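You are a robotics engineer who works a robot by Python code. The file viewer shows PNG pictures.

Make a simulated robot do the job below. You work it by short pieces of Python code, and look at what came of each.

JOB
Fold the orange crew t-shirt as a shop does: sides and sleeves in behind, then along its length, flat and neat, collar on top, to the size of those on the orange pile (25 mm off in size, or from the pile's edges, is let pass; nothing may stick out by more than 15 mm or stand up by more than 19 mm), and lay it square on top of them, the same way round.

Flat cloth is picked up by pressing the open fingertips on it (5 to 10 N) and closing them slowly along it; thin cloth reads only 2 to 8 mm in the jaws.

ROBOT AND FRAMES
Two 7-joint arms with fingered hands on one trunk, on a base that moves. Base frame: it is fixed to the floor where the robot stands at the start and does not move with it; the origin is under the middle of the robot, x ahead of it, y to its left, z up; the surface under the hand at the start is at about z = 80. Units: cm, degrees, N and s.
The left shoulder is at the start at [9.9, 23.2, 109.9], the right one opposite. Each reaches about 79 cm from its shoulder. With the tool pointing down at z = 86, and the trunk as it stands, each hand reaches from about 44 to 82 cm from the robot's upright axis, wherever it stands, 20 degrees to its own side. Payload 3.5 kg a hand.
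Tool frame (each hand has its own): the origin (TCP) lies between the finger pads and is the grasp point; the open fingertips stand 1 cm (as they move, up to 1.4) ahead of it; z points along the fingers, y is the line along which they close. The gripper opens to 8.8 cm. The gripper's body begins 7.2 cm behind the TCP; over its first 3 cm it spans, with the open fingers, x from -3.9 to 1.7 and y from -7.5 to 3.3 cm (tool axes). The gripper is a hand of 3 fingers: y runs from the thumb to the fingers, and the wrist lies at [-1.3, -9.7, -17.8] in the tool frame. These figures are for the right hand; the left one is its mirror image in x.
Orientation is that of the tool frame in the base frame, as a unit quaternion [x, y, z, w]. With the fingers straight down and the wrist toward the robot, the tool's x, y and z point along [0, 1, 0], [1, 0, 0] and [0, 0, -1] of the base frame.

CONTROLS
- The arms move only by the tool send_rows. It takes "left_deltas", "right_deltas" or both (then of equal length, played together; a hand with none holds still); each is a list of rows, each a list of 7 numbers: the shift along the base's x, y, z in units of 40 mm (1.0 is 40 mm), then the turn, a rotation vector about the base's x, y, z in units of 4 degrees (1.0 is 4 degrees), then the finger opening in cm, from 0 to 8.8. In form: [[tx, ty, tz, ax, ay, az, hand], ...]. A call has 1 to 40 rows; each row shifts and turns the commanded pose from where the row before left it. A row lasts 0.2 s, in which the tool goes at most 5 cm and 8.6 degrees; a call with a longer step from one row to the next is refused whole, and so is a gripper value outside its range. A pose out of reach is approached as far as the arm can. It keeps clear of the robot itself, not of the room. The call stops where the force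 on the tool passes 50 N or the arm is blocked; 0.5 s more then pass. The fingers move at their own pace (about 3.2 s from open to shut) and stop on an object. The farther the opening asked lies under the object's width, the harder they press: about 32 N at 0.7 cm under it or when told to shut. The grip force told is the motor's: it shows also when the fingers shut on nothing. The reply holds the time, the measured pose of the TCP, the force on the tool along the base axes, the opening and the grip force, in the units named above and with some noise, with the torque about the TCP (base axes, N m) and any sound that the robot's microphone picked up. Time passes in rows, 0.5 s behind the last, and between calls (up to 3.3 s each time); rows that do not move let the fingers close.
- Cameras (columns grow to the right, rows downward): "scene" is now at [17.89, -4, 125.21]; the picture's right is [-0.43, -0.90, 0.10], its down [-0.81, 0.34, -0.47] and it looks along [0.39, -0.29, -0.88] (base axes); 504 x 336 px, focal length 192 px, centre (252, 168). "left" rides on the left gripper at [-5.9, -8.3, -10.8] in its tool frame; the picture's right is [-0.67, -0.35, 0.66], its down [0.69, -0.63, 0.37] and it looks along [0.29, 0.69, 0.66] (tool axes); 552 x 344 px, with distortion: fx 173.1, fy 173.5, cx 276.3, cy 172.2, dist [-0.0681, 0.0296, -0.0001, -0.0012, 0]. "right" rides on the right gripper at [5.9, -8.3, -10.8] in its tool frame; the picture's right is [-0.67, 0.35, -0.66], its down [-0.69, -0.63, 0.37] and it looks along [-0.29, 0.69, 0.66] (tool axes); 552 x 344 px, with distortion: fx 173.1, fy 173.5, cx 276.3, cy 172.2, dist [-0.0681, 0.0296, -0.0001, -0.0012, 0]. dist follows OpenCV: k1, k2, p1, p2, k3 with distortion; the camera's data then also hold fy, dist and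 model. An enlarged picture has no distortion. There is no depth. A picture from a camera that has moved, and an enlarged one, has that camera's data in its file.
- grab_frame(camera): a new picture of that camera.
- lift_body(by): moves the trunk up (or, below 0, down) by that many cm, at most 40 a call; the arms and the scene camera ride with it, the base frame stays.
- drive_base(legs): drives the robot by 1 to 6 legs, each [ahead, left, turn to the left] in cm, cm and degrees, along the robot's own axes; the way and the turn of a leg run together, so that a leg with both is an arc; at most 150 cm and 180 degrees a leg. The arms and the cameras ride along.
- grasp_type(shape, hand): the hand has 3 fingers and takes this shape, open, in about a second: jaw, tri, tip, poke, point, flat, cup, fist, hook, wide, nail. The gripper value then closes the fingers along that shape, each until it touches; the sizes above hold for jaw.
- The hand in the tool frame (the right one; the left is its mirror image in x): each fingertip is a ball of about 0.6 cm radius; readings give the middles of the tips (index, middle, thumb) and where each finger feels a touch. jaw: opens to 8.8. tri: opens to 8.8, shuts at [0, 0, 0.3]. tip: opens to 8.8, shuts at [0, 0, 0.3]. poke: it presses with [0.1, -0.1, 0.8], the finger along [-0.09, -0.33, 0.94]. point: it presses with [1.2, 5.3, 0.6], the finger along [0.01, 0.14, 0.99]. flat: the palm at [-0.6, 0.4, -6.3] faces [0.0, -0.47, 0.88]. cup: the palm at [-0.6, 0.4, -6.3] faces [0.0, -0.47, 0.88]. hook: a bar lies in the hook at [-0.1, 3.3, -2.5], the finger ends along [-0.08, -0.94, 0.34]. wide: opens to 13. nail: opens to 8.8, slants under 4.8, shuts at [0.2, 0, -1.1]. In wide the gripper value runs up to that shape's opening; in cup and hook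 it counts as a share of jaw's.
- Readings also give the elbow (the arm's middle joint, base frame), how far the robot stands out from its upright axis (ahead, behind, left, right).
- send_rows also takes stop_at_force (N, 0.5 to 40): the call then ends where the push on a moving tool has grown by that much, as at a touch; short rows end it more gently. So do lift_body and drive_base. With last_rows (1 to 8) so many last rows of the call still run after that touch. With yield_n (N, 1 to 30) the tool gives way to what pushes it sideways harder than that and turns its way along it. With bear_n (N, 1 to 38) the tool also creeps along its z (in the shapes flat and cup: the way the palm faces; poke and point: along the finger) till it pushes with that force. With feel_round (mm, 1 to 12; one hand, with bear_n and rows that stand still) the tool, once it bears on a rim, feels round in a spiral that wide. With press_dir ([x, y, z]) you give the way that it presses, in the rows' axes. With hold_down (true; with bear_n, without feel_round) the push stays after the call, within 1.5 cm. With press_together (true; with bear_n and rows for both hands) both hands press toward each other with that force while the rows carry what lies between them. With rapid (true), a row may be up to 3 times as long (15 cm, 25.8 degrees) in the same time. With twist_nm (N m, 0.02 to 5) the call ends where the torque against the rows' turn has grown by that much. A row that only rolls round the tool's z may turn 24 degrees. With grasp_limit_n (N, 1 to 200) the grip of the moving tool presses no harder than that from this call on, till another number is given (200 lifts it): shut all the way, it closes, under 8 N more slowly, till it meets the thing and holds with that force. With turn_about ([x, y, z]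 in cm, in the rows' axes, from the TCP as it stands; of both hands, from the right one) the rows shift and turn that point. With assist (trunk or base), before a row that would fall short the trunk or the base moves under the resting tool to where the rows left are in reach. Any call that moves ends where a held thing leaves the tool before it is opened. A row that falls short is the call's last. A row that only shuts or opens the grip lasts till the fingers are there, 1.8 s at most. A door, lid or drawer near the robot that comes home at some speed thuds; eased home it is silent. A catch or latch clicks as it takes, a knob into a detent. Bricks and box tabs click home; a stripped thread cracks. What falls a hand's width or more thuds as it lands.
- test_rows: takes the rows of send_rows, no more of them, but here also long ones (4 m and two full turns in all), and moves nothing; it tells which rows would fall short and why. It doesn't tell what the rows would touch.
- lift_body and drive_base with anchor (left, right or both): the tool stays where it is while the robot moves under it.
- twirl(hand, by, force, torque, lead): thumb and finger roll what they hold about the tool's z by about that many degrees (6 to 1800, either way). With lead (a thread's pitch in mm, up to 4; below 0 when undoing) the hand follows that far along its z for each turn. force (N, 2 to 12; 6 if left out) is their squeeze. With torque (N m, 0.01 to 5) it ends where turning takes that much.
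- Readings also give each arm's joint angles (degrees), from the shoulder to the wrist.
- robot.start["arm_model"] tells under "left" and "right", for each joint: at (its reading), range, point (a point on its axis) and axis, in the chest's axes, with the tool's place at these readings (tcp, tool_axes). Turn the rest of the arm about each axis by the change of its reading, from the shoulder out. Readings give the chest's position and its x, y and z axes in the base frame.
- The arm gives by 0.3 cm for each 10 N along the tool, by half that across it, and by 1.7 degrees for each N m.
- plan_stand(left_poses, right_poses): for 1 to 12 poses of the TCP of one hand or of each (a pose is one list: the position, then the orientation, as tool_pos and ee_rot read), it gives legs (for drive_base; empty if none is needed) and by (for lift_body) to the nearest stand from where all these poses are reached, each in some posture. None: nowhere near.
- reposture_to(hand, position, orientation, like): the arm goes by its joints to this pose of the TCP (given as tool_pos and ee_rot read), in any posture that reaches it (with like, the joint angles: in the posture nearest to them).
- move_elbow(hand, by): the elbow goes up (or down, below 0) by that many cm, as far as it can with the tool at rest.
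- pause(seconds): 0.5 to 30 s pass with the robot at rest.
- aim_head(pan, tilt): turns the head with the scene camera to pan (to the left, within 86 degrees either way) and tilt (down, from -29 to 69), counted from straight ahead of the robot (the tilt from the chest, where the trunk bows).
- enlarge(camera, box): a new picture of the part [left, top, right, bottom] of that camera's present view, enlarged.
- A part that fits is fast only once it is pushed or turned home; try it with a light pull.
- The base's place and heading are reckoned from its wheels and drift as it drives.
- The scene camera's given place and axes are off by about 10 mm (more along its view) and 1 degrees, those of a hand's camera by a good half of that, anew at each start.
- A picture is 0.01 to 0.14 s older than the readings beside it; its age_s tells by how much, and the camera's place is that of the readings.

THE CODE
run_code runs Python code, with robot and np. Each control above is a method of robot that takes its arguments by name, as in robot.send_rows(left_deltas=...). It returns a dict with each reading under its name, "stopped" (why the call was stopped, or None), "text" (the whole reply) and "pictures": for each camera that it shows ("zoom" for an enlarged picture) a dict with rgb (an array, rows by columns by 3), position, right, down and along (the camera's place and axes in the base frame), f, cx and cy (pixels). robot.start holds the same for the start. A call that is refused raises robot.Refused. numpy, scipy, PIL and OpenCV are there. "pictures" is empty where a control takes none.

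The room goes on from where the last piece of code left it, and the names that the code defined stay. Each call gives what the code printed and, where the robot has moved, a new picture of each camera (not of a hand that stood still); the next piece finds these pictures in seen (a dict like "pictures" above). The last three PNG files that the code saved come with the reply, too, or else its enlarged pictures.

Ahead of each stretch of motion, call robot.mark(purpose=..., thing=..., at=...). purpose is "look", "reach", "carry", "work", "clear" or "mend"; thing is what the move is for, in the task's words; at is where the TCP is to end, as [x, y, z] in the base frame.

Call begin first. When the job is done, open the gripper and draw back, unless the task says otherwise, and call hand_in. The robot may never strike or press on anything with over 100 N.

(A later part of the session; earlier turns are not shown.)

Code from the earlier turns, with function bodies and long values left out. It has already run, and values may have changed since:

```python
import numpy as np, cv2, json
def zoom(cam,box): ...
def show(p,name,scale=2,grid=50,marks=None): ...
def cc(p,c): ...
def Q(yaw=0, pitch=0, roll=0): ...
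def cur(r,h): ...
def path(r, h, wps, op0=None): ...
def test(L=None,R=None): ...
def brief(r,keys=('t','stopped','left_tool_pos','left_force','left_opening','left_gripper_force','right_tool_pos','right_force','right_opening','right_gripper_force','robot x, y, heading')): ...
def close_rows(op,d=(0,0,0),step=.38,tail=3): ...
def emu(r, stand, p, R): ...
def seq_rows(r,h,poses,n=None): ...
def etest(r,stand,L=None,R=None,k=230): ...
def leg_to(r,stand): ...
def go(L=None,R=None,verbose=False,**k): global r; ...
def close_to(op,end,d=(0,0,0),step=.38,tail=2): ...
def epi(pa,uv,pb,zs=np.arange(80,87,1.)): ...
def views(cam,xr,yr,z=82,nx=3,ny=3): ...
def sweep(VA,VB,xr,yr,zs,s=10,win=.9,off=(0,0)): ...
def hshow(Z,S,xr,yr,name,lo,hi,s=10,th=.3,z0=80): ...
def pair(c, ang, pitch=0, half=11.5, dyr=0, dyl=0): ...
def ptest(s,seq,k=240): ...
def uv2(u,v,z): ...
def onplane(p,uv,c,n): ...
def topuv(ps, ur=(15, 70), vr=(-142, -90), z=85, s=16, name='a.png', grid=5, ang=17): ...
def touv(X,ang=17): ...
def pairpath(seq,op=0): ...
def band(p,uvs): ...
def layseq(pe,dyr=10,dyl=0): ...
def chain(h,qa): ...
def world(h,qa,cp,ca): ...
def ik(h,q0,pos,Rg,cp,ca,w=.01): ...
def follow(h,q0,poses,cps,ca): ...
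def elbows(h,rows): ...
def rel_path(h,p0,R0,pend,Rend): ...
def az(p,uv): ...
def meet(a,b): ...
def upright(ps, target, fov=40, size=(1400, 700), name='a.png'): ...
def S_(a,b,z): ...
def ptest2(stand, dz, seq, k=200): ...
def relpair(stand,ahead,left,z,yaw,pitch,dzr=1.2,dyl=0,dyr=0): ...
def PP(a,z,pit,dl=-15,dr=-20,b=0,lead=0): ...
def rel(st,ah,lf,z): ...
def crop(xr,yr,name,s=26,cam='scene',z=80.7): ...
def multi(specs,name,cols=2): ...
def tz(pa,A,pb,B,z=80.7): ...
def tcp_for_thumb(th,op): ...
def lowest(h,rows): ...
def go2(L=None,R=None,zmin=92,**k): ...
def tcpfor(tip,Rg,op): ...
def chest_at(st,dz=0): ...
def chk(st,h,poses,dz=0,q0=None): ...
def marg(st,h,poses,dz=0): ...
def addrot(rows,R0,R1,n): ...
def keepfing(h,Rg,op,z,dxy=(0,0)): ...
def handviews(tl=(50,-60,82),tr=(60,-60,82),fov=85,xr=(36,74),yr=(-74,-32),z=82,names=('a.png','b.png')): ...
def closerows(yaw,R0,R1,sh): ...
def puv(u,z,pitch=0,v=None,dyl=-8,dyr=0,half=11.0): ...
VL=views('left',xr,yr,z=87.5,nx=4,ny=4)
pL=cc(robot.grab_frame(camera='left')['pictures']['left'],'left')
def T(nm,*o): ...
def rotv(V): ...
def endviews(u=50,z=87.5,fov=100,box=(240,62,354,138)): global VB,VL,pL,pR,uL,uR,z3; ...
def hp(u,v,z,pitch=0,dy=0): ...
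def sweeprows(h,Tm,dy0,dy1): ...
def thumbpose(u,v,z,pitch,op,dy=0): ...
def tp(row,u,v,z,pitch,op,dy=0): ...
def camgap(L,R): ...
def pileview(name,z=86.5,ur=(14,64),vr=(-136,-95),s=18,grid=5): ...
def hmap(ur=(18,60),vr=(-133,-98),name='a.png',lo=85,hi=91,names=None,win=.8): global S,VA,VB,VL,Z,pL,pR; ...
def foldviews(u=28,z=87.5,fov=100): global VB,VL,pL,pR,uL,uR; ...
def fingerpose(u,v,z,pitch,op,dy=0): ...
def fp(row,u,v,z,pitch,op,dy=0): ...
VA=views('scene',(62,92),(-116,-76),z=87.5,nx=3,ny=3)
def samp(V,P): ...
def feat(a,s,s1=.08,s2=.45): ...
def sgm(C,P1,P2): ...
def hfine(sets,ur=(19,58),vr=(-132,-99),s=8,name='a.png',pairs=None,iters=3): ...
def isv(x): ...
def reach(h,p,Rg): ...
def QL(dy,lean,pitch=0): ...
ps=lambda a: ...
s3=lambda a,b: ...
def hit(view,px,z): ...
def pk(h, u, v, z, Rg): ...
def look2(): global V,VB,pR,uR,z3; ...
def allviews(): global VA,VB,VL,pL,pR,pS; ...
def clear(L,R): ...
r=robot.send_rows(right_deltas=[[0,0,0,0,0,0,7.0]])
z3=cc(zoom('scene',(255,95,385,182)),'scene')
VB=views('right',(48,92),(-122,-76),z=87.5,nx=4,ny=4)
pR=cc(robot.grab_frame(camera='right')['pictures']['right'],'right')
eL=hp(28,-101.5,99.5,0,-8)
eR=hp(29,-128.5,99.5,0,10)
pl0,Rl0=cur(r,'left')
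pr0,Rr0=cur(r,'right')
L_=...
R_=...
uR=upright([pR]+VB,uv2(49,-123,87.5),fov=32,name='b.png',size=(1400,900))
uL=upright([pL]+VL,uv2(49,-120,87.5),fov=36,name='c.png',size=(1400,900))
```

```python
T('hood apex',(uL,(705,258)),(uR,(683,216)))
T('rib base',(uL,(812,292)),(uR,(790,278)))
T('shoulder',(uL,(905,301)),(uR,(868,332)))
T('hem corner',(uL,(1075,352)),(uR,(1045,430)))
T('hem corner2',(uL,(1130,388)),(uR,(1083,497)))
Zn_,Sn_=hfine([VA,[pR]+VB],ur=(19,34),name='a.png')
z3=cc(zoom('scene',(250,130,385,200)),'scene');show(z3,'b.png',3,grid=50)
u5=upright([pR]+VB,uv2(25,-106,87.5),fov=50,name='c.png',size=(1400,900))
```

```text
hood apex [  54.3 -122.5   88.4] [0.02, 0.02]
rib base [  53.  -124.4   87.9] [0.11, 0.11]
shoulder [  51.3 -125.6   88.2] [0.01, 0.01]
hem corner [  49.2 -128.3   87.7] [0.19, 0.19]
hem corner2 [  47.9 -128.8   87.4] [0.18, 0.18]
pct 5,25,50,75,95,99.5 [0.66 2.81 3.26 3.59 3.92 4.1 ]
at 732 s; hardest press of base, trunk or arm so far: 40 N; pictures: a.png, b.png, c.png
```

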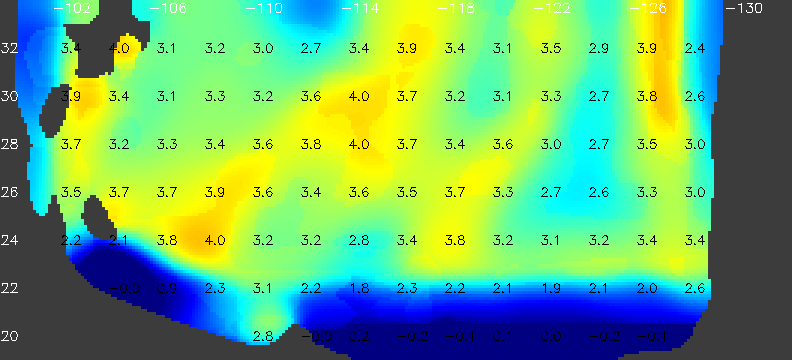

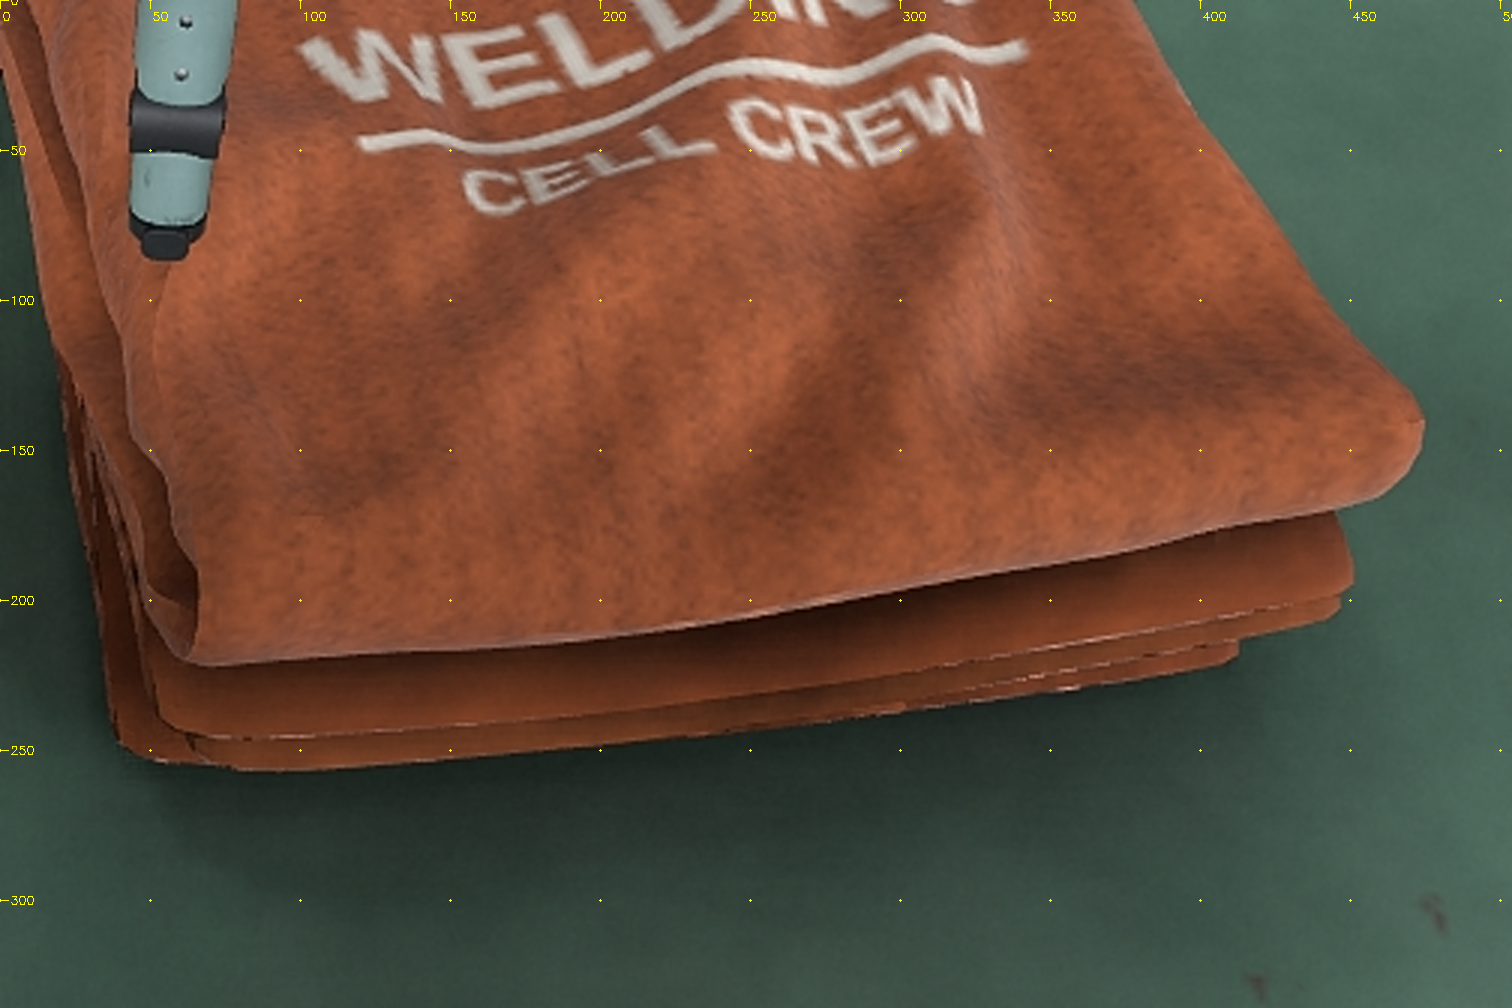

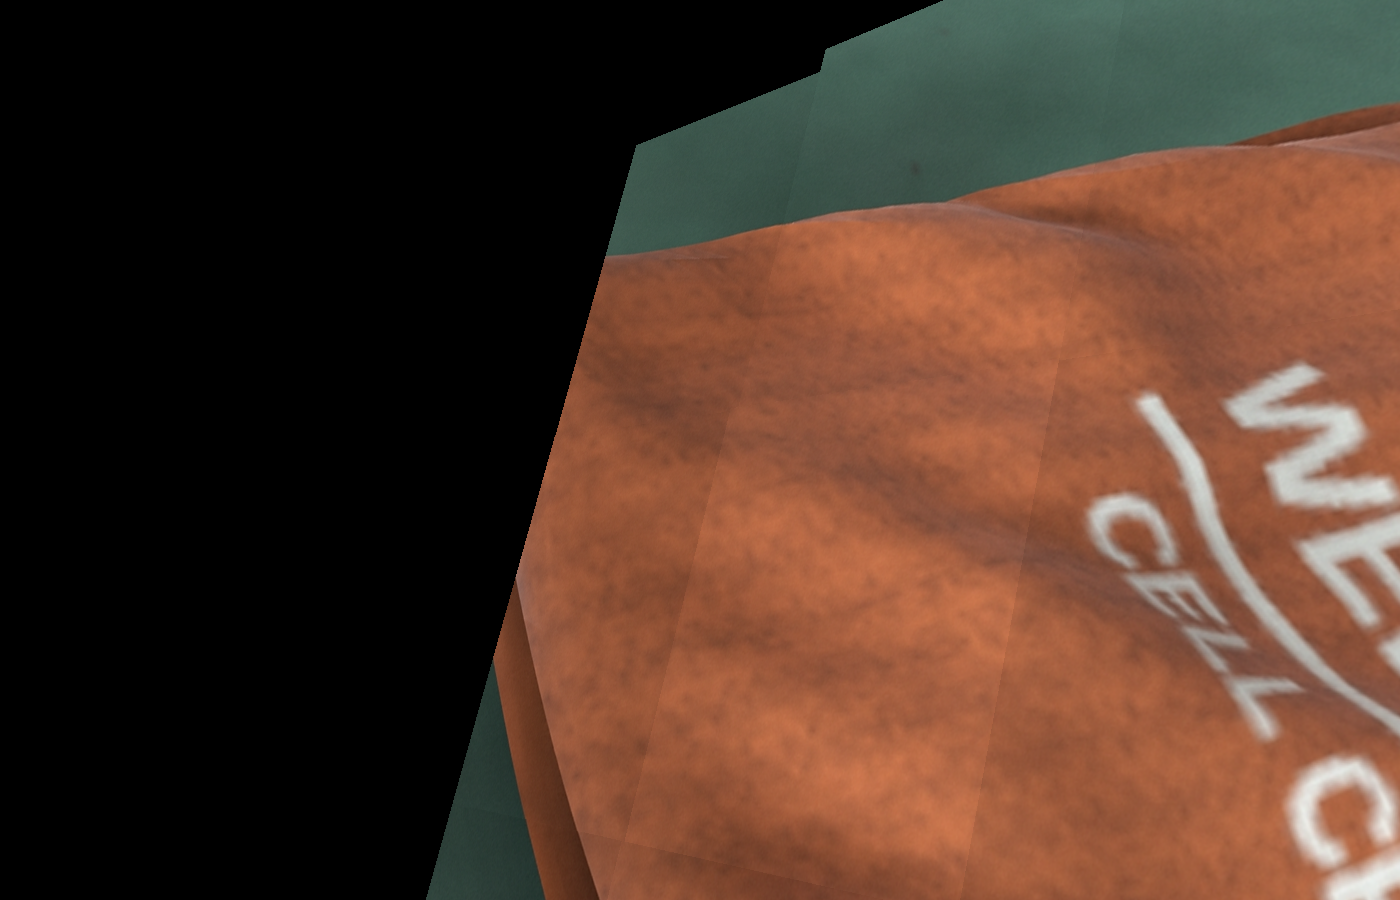

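```python
eL=hp(26,-88,105,0,-8);eR=hp(28,-135,105,0,10)
robot.mark(purpose="clear",thing="orange crew t-shirt",at=[float(x) for x in eR[0]])
L_=path(r,'left',[(7,*eL,8.8)],8.8);R_=path(r,'right',[(7,*eR,8.8)],8.8)
go2(L_,R_)
print(r['text'])
allviews()
Zf,Sf=hfine([[pL]+VL,[pR]+VB],name='a.png')
topuv(VA,ur=(14,64),vr=(-136,-95),z=87.5,s=18,name='b.png',grid=5)
z3=cc(zoom('scene',(222,68,408,198)),'scene');show(z3,'c.png',3,grid=0)
```

```text
t: 734.7 | stopped: None | left_tool_pos: [50.53, -76.57, 105.03] | left_force: [0.5, 0.8, -2.5] | left_opening: 8.7 | left_gripper_force: 0.1 | right_tool_pos: [66.22, -120.89, 104.95] | right_force: [0.2, 0.9, -0.8] | right_opening: 7.9 | right_gripper_force: 0.1 | robot x, y, heading: [9.24, -93.57, 7.4]
elbows [34.6, -48.6, 122.2] [33.9, -141.8, 119.1]
t: 734.7
left_tool_pos: [50.53, -76.57, 105.03]
left_ee_rot: [0.651, 0.759, -0.002, 0.0]
left_force: [0.5, 0.8, -2.5]
left_moment: [-0.03, -0.26, -0.06]
left_opening: 8.7
left_gripper_force: 0.1
left_shape: jaw
left_fingertips: [[-0.49, 4.64, 0.25], [0.91, 4.97, 0.3], [-0.02, -5.04, 0.11]]
left_joint angles: [117.6, 70.0, -70.1, 133.9, 118.3, -109.7, 127.9]
left_elbow: [34.6, -48.6, 122.2]
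right_tool_pos: [66.22, -120.89, 104.95]
right_ee_rot: [0.523, 0.852, -0.002, 0.001]
right_force: [0.2, 0.9, -0.8]
right_moment: [-0.09, 0.18, -0.03]
right_opening: 7.9
right_gripper_force: 0.1
right_shape: jaw
right_fingertips: [[0.49, 5.1, 0.2], [-0.83, 5.02, 0.29], [0.02, -4.97, 0.15]]
right_joint angles: [106.9, 100.5, -79.5, 107.4, 121.2, -70.4, 32.7]
right_elbow: [33.9, -141.8, 119.1]
left joints allow a turn about the tool's z of: [120.0, -80.0]
right joints allow a turn about the tool's z of: [120.0, -60.0]
trunk travel left (down, up): [-16.5, 28.9]
robot x, y, heading: [9.24, -93.57, 7.4]
stands out: [59.0, 26.0, 48.0, 58.0]
chest position: [13.44, -93.21, 108.44]
chest axes: [[0.9672, 0.1241, -0.2218], [-0.1271, 0.9919, 0.0007], [0.2201, 0.0275, 0.9751]]
head pan, tilt: [0.0, 45.0]
hardest press of base, trunk or arm so far: 40 N
stops so far: 3
pct 5,25,50,75,95,99.5 [-0.12  2.    2.57  3.04  3.55  3.74]
at 740 s; hardest press of base, trunk or arm so far: 40 N; pictures: scene, right, left, a.png, b.png, c.png
```

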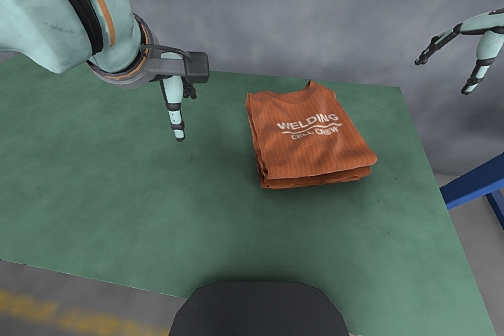

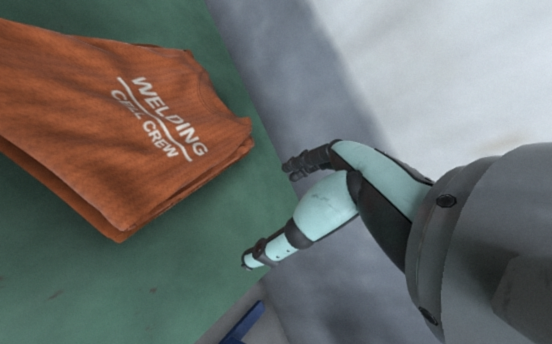

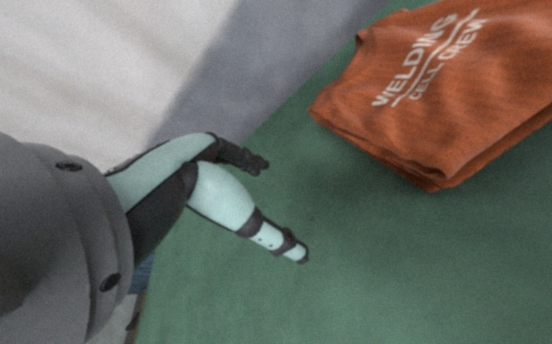

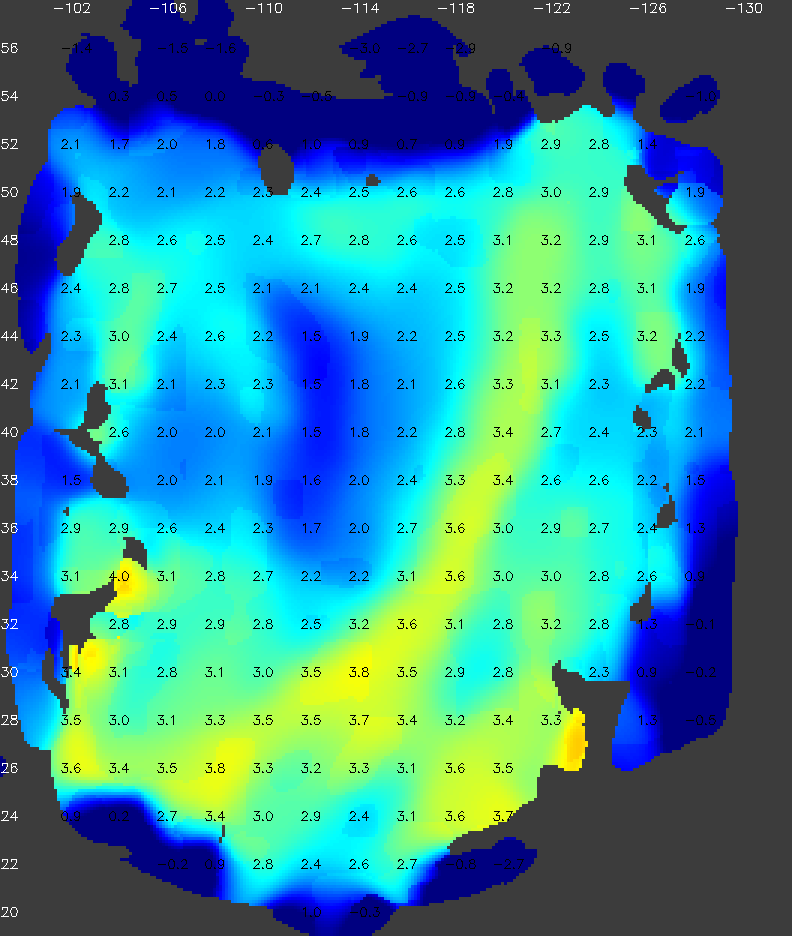

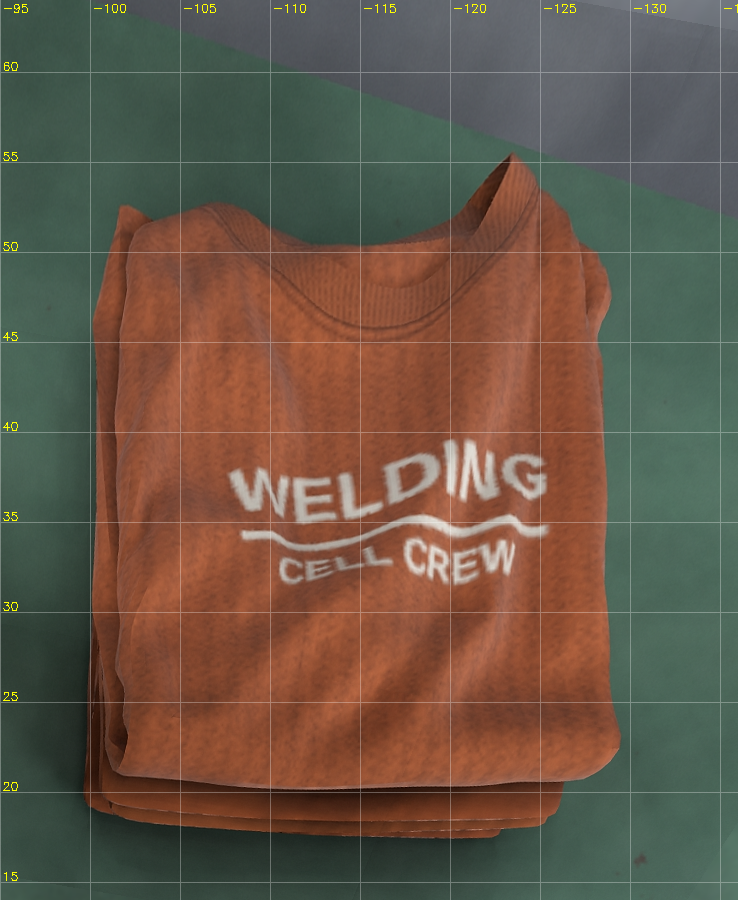

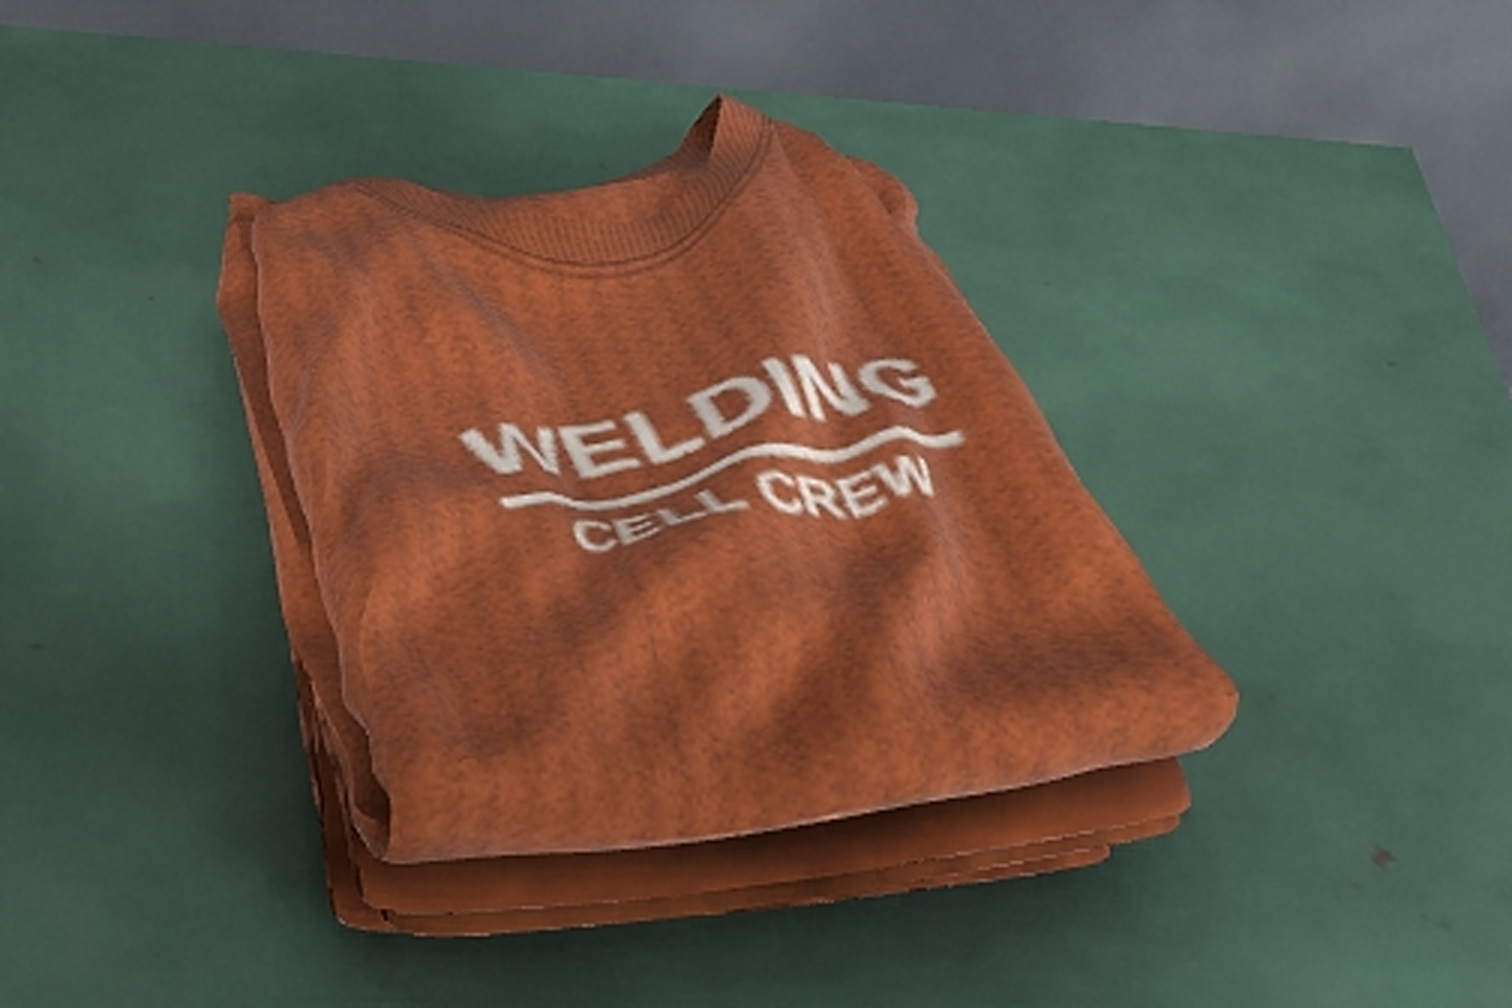

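```python
uL=upright([pL]+VL,uv2(36,-108,86),fov=70,name='a.png',size=(1400,900));uR=upright([pR]+VB,uv2(37,-121,86),fov=70,name='b.png',size=(1400,1000))
topuv([pR]+VB,ur=(16,60),vr=(-133,-98),z=86.5,s=20,name='c.png');print(touv(pR['position']),touv(pL['position']))
```

```text
[  18.15026457 -130.28878408  116.26438514] [ 16.44287897 -92.58771227 115.81445741]
at 740 s; hardest press of base, trunk or arm so far: 40 N; pictures: a.png, b.png, c.png
```

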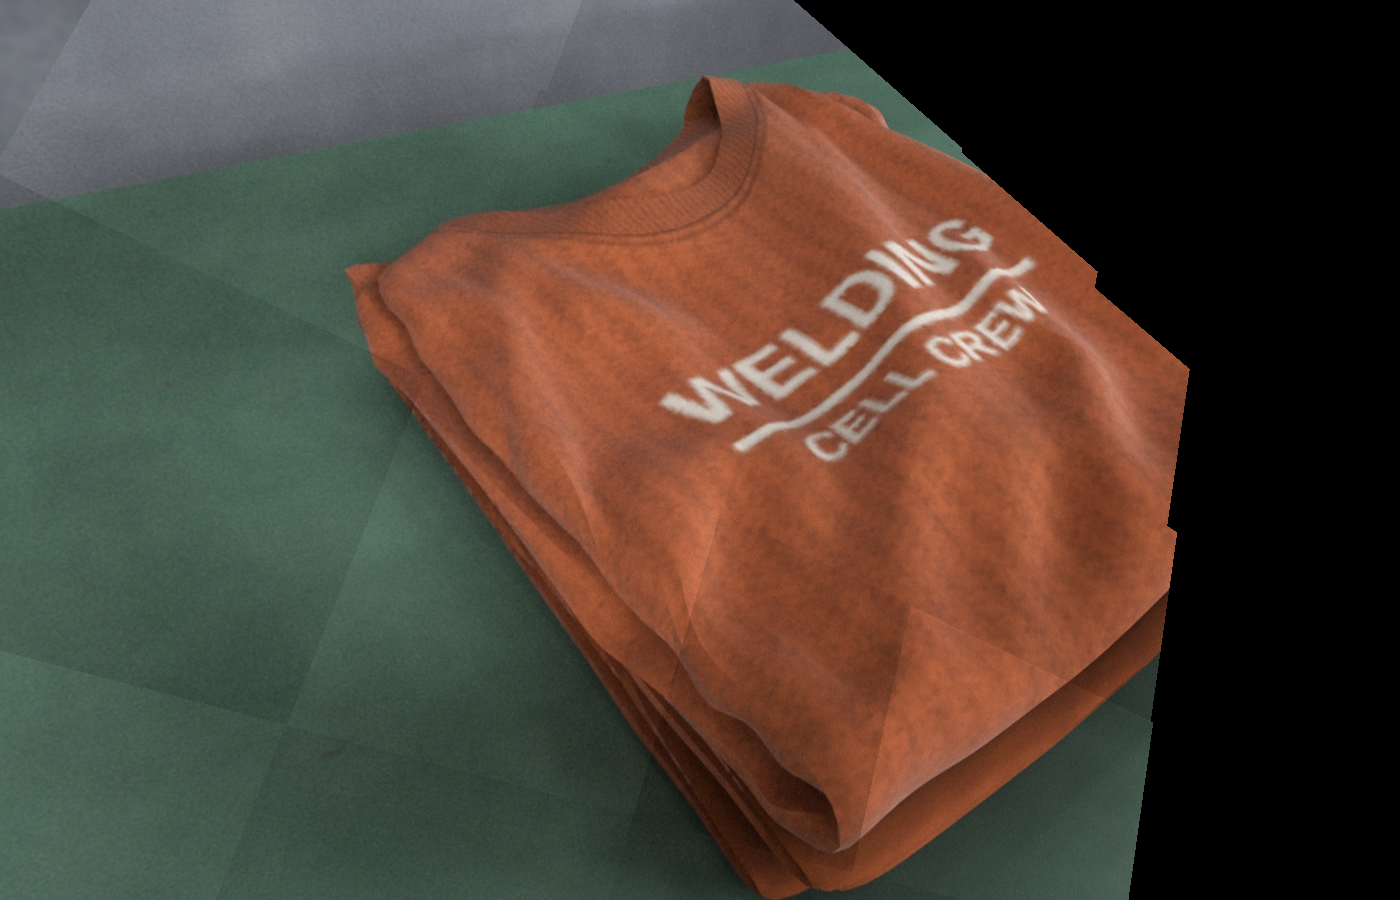

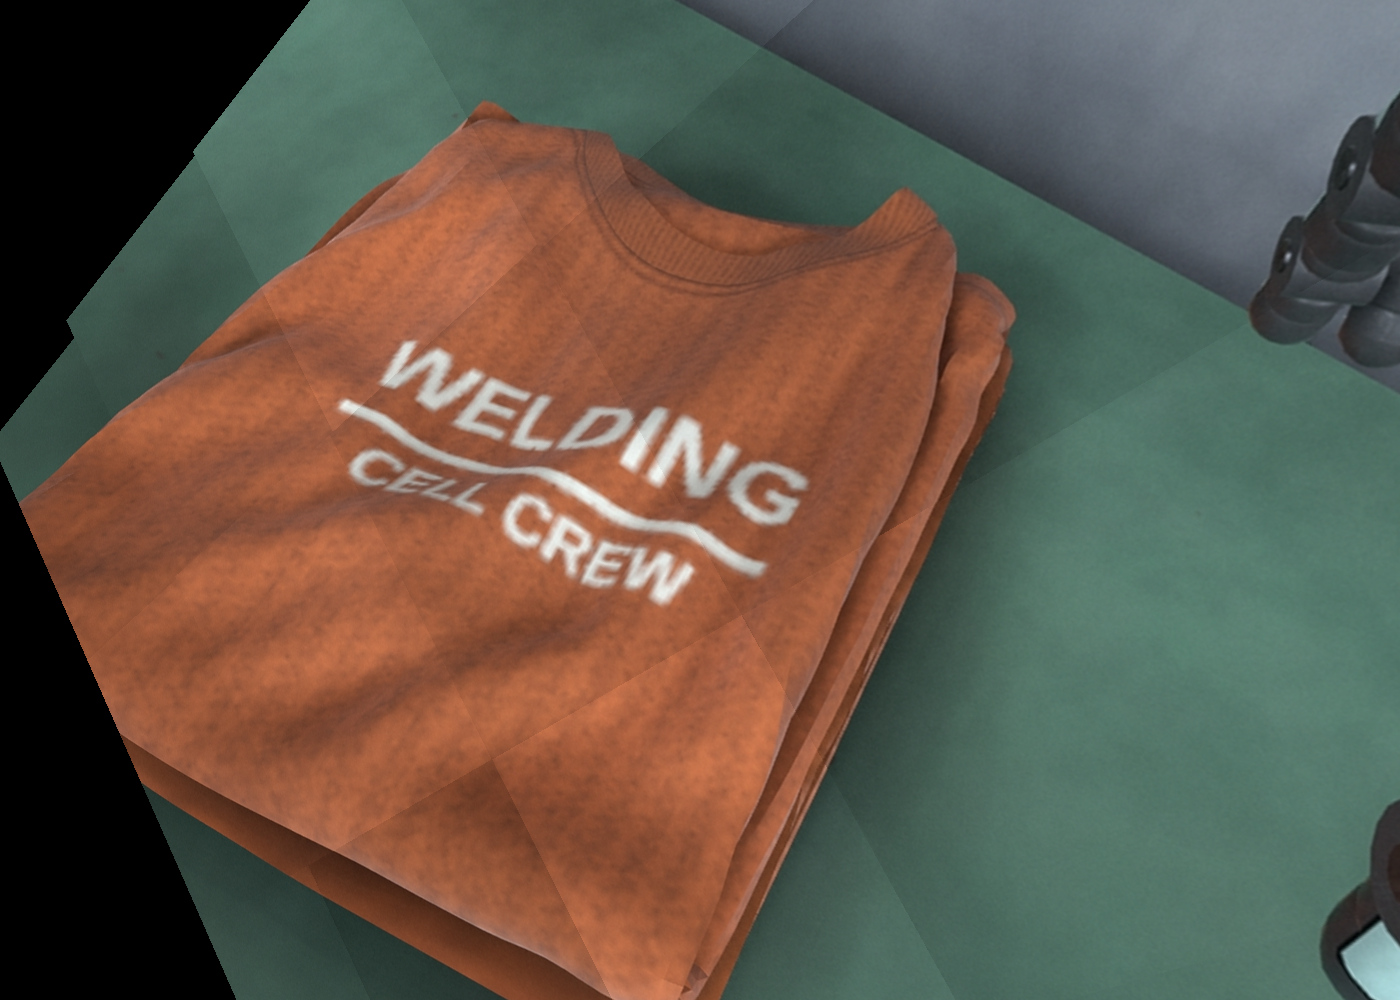

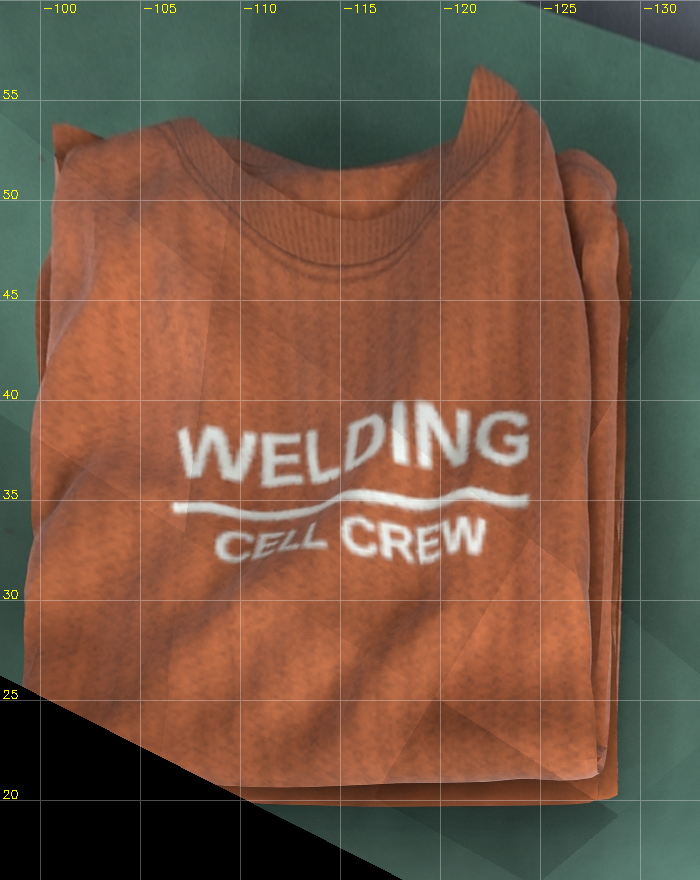

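Request:
hand_in()

```text
Handed in.
```

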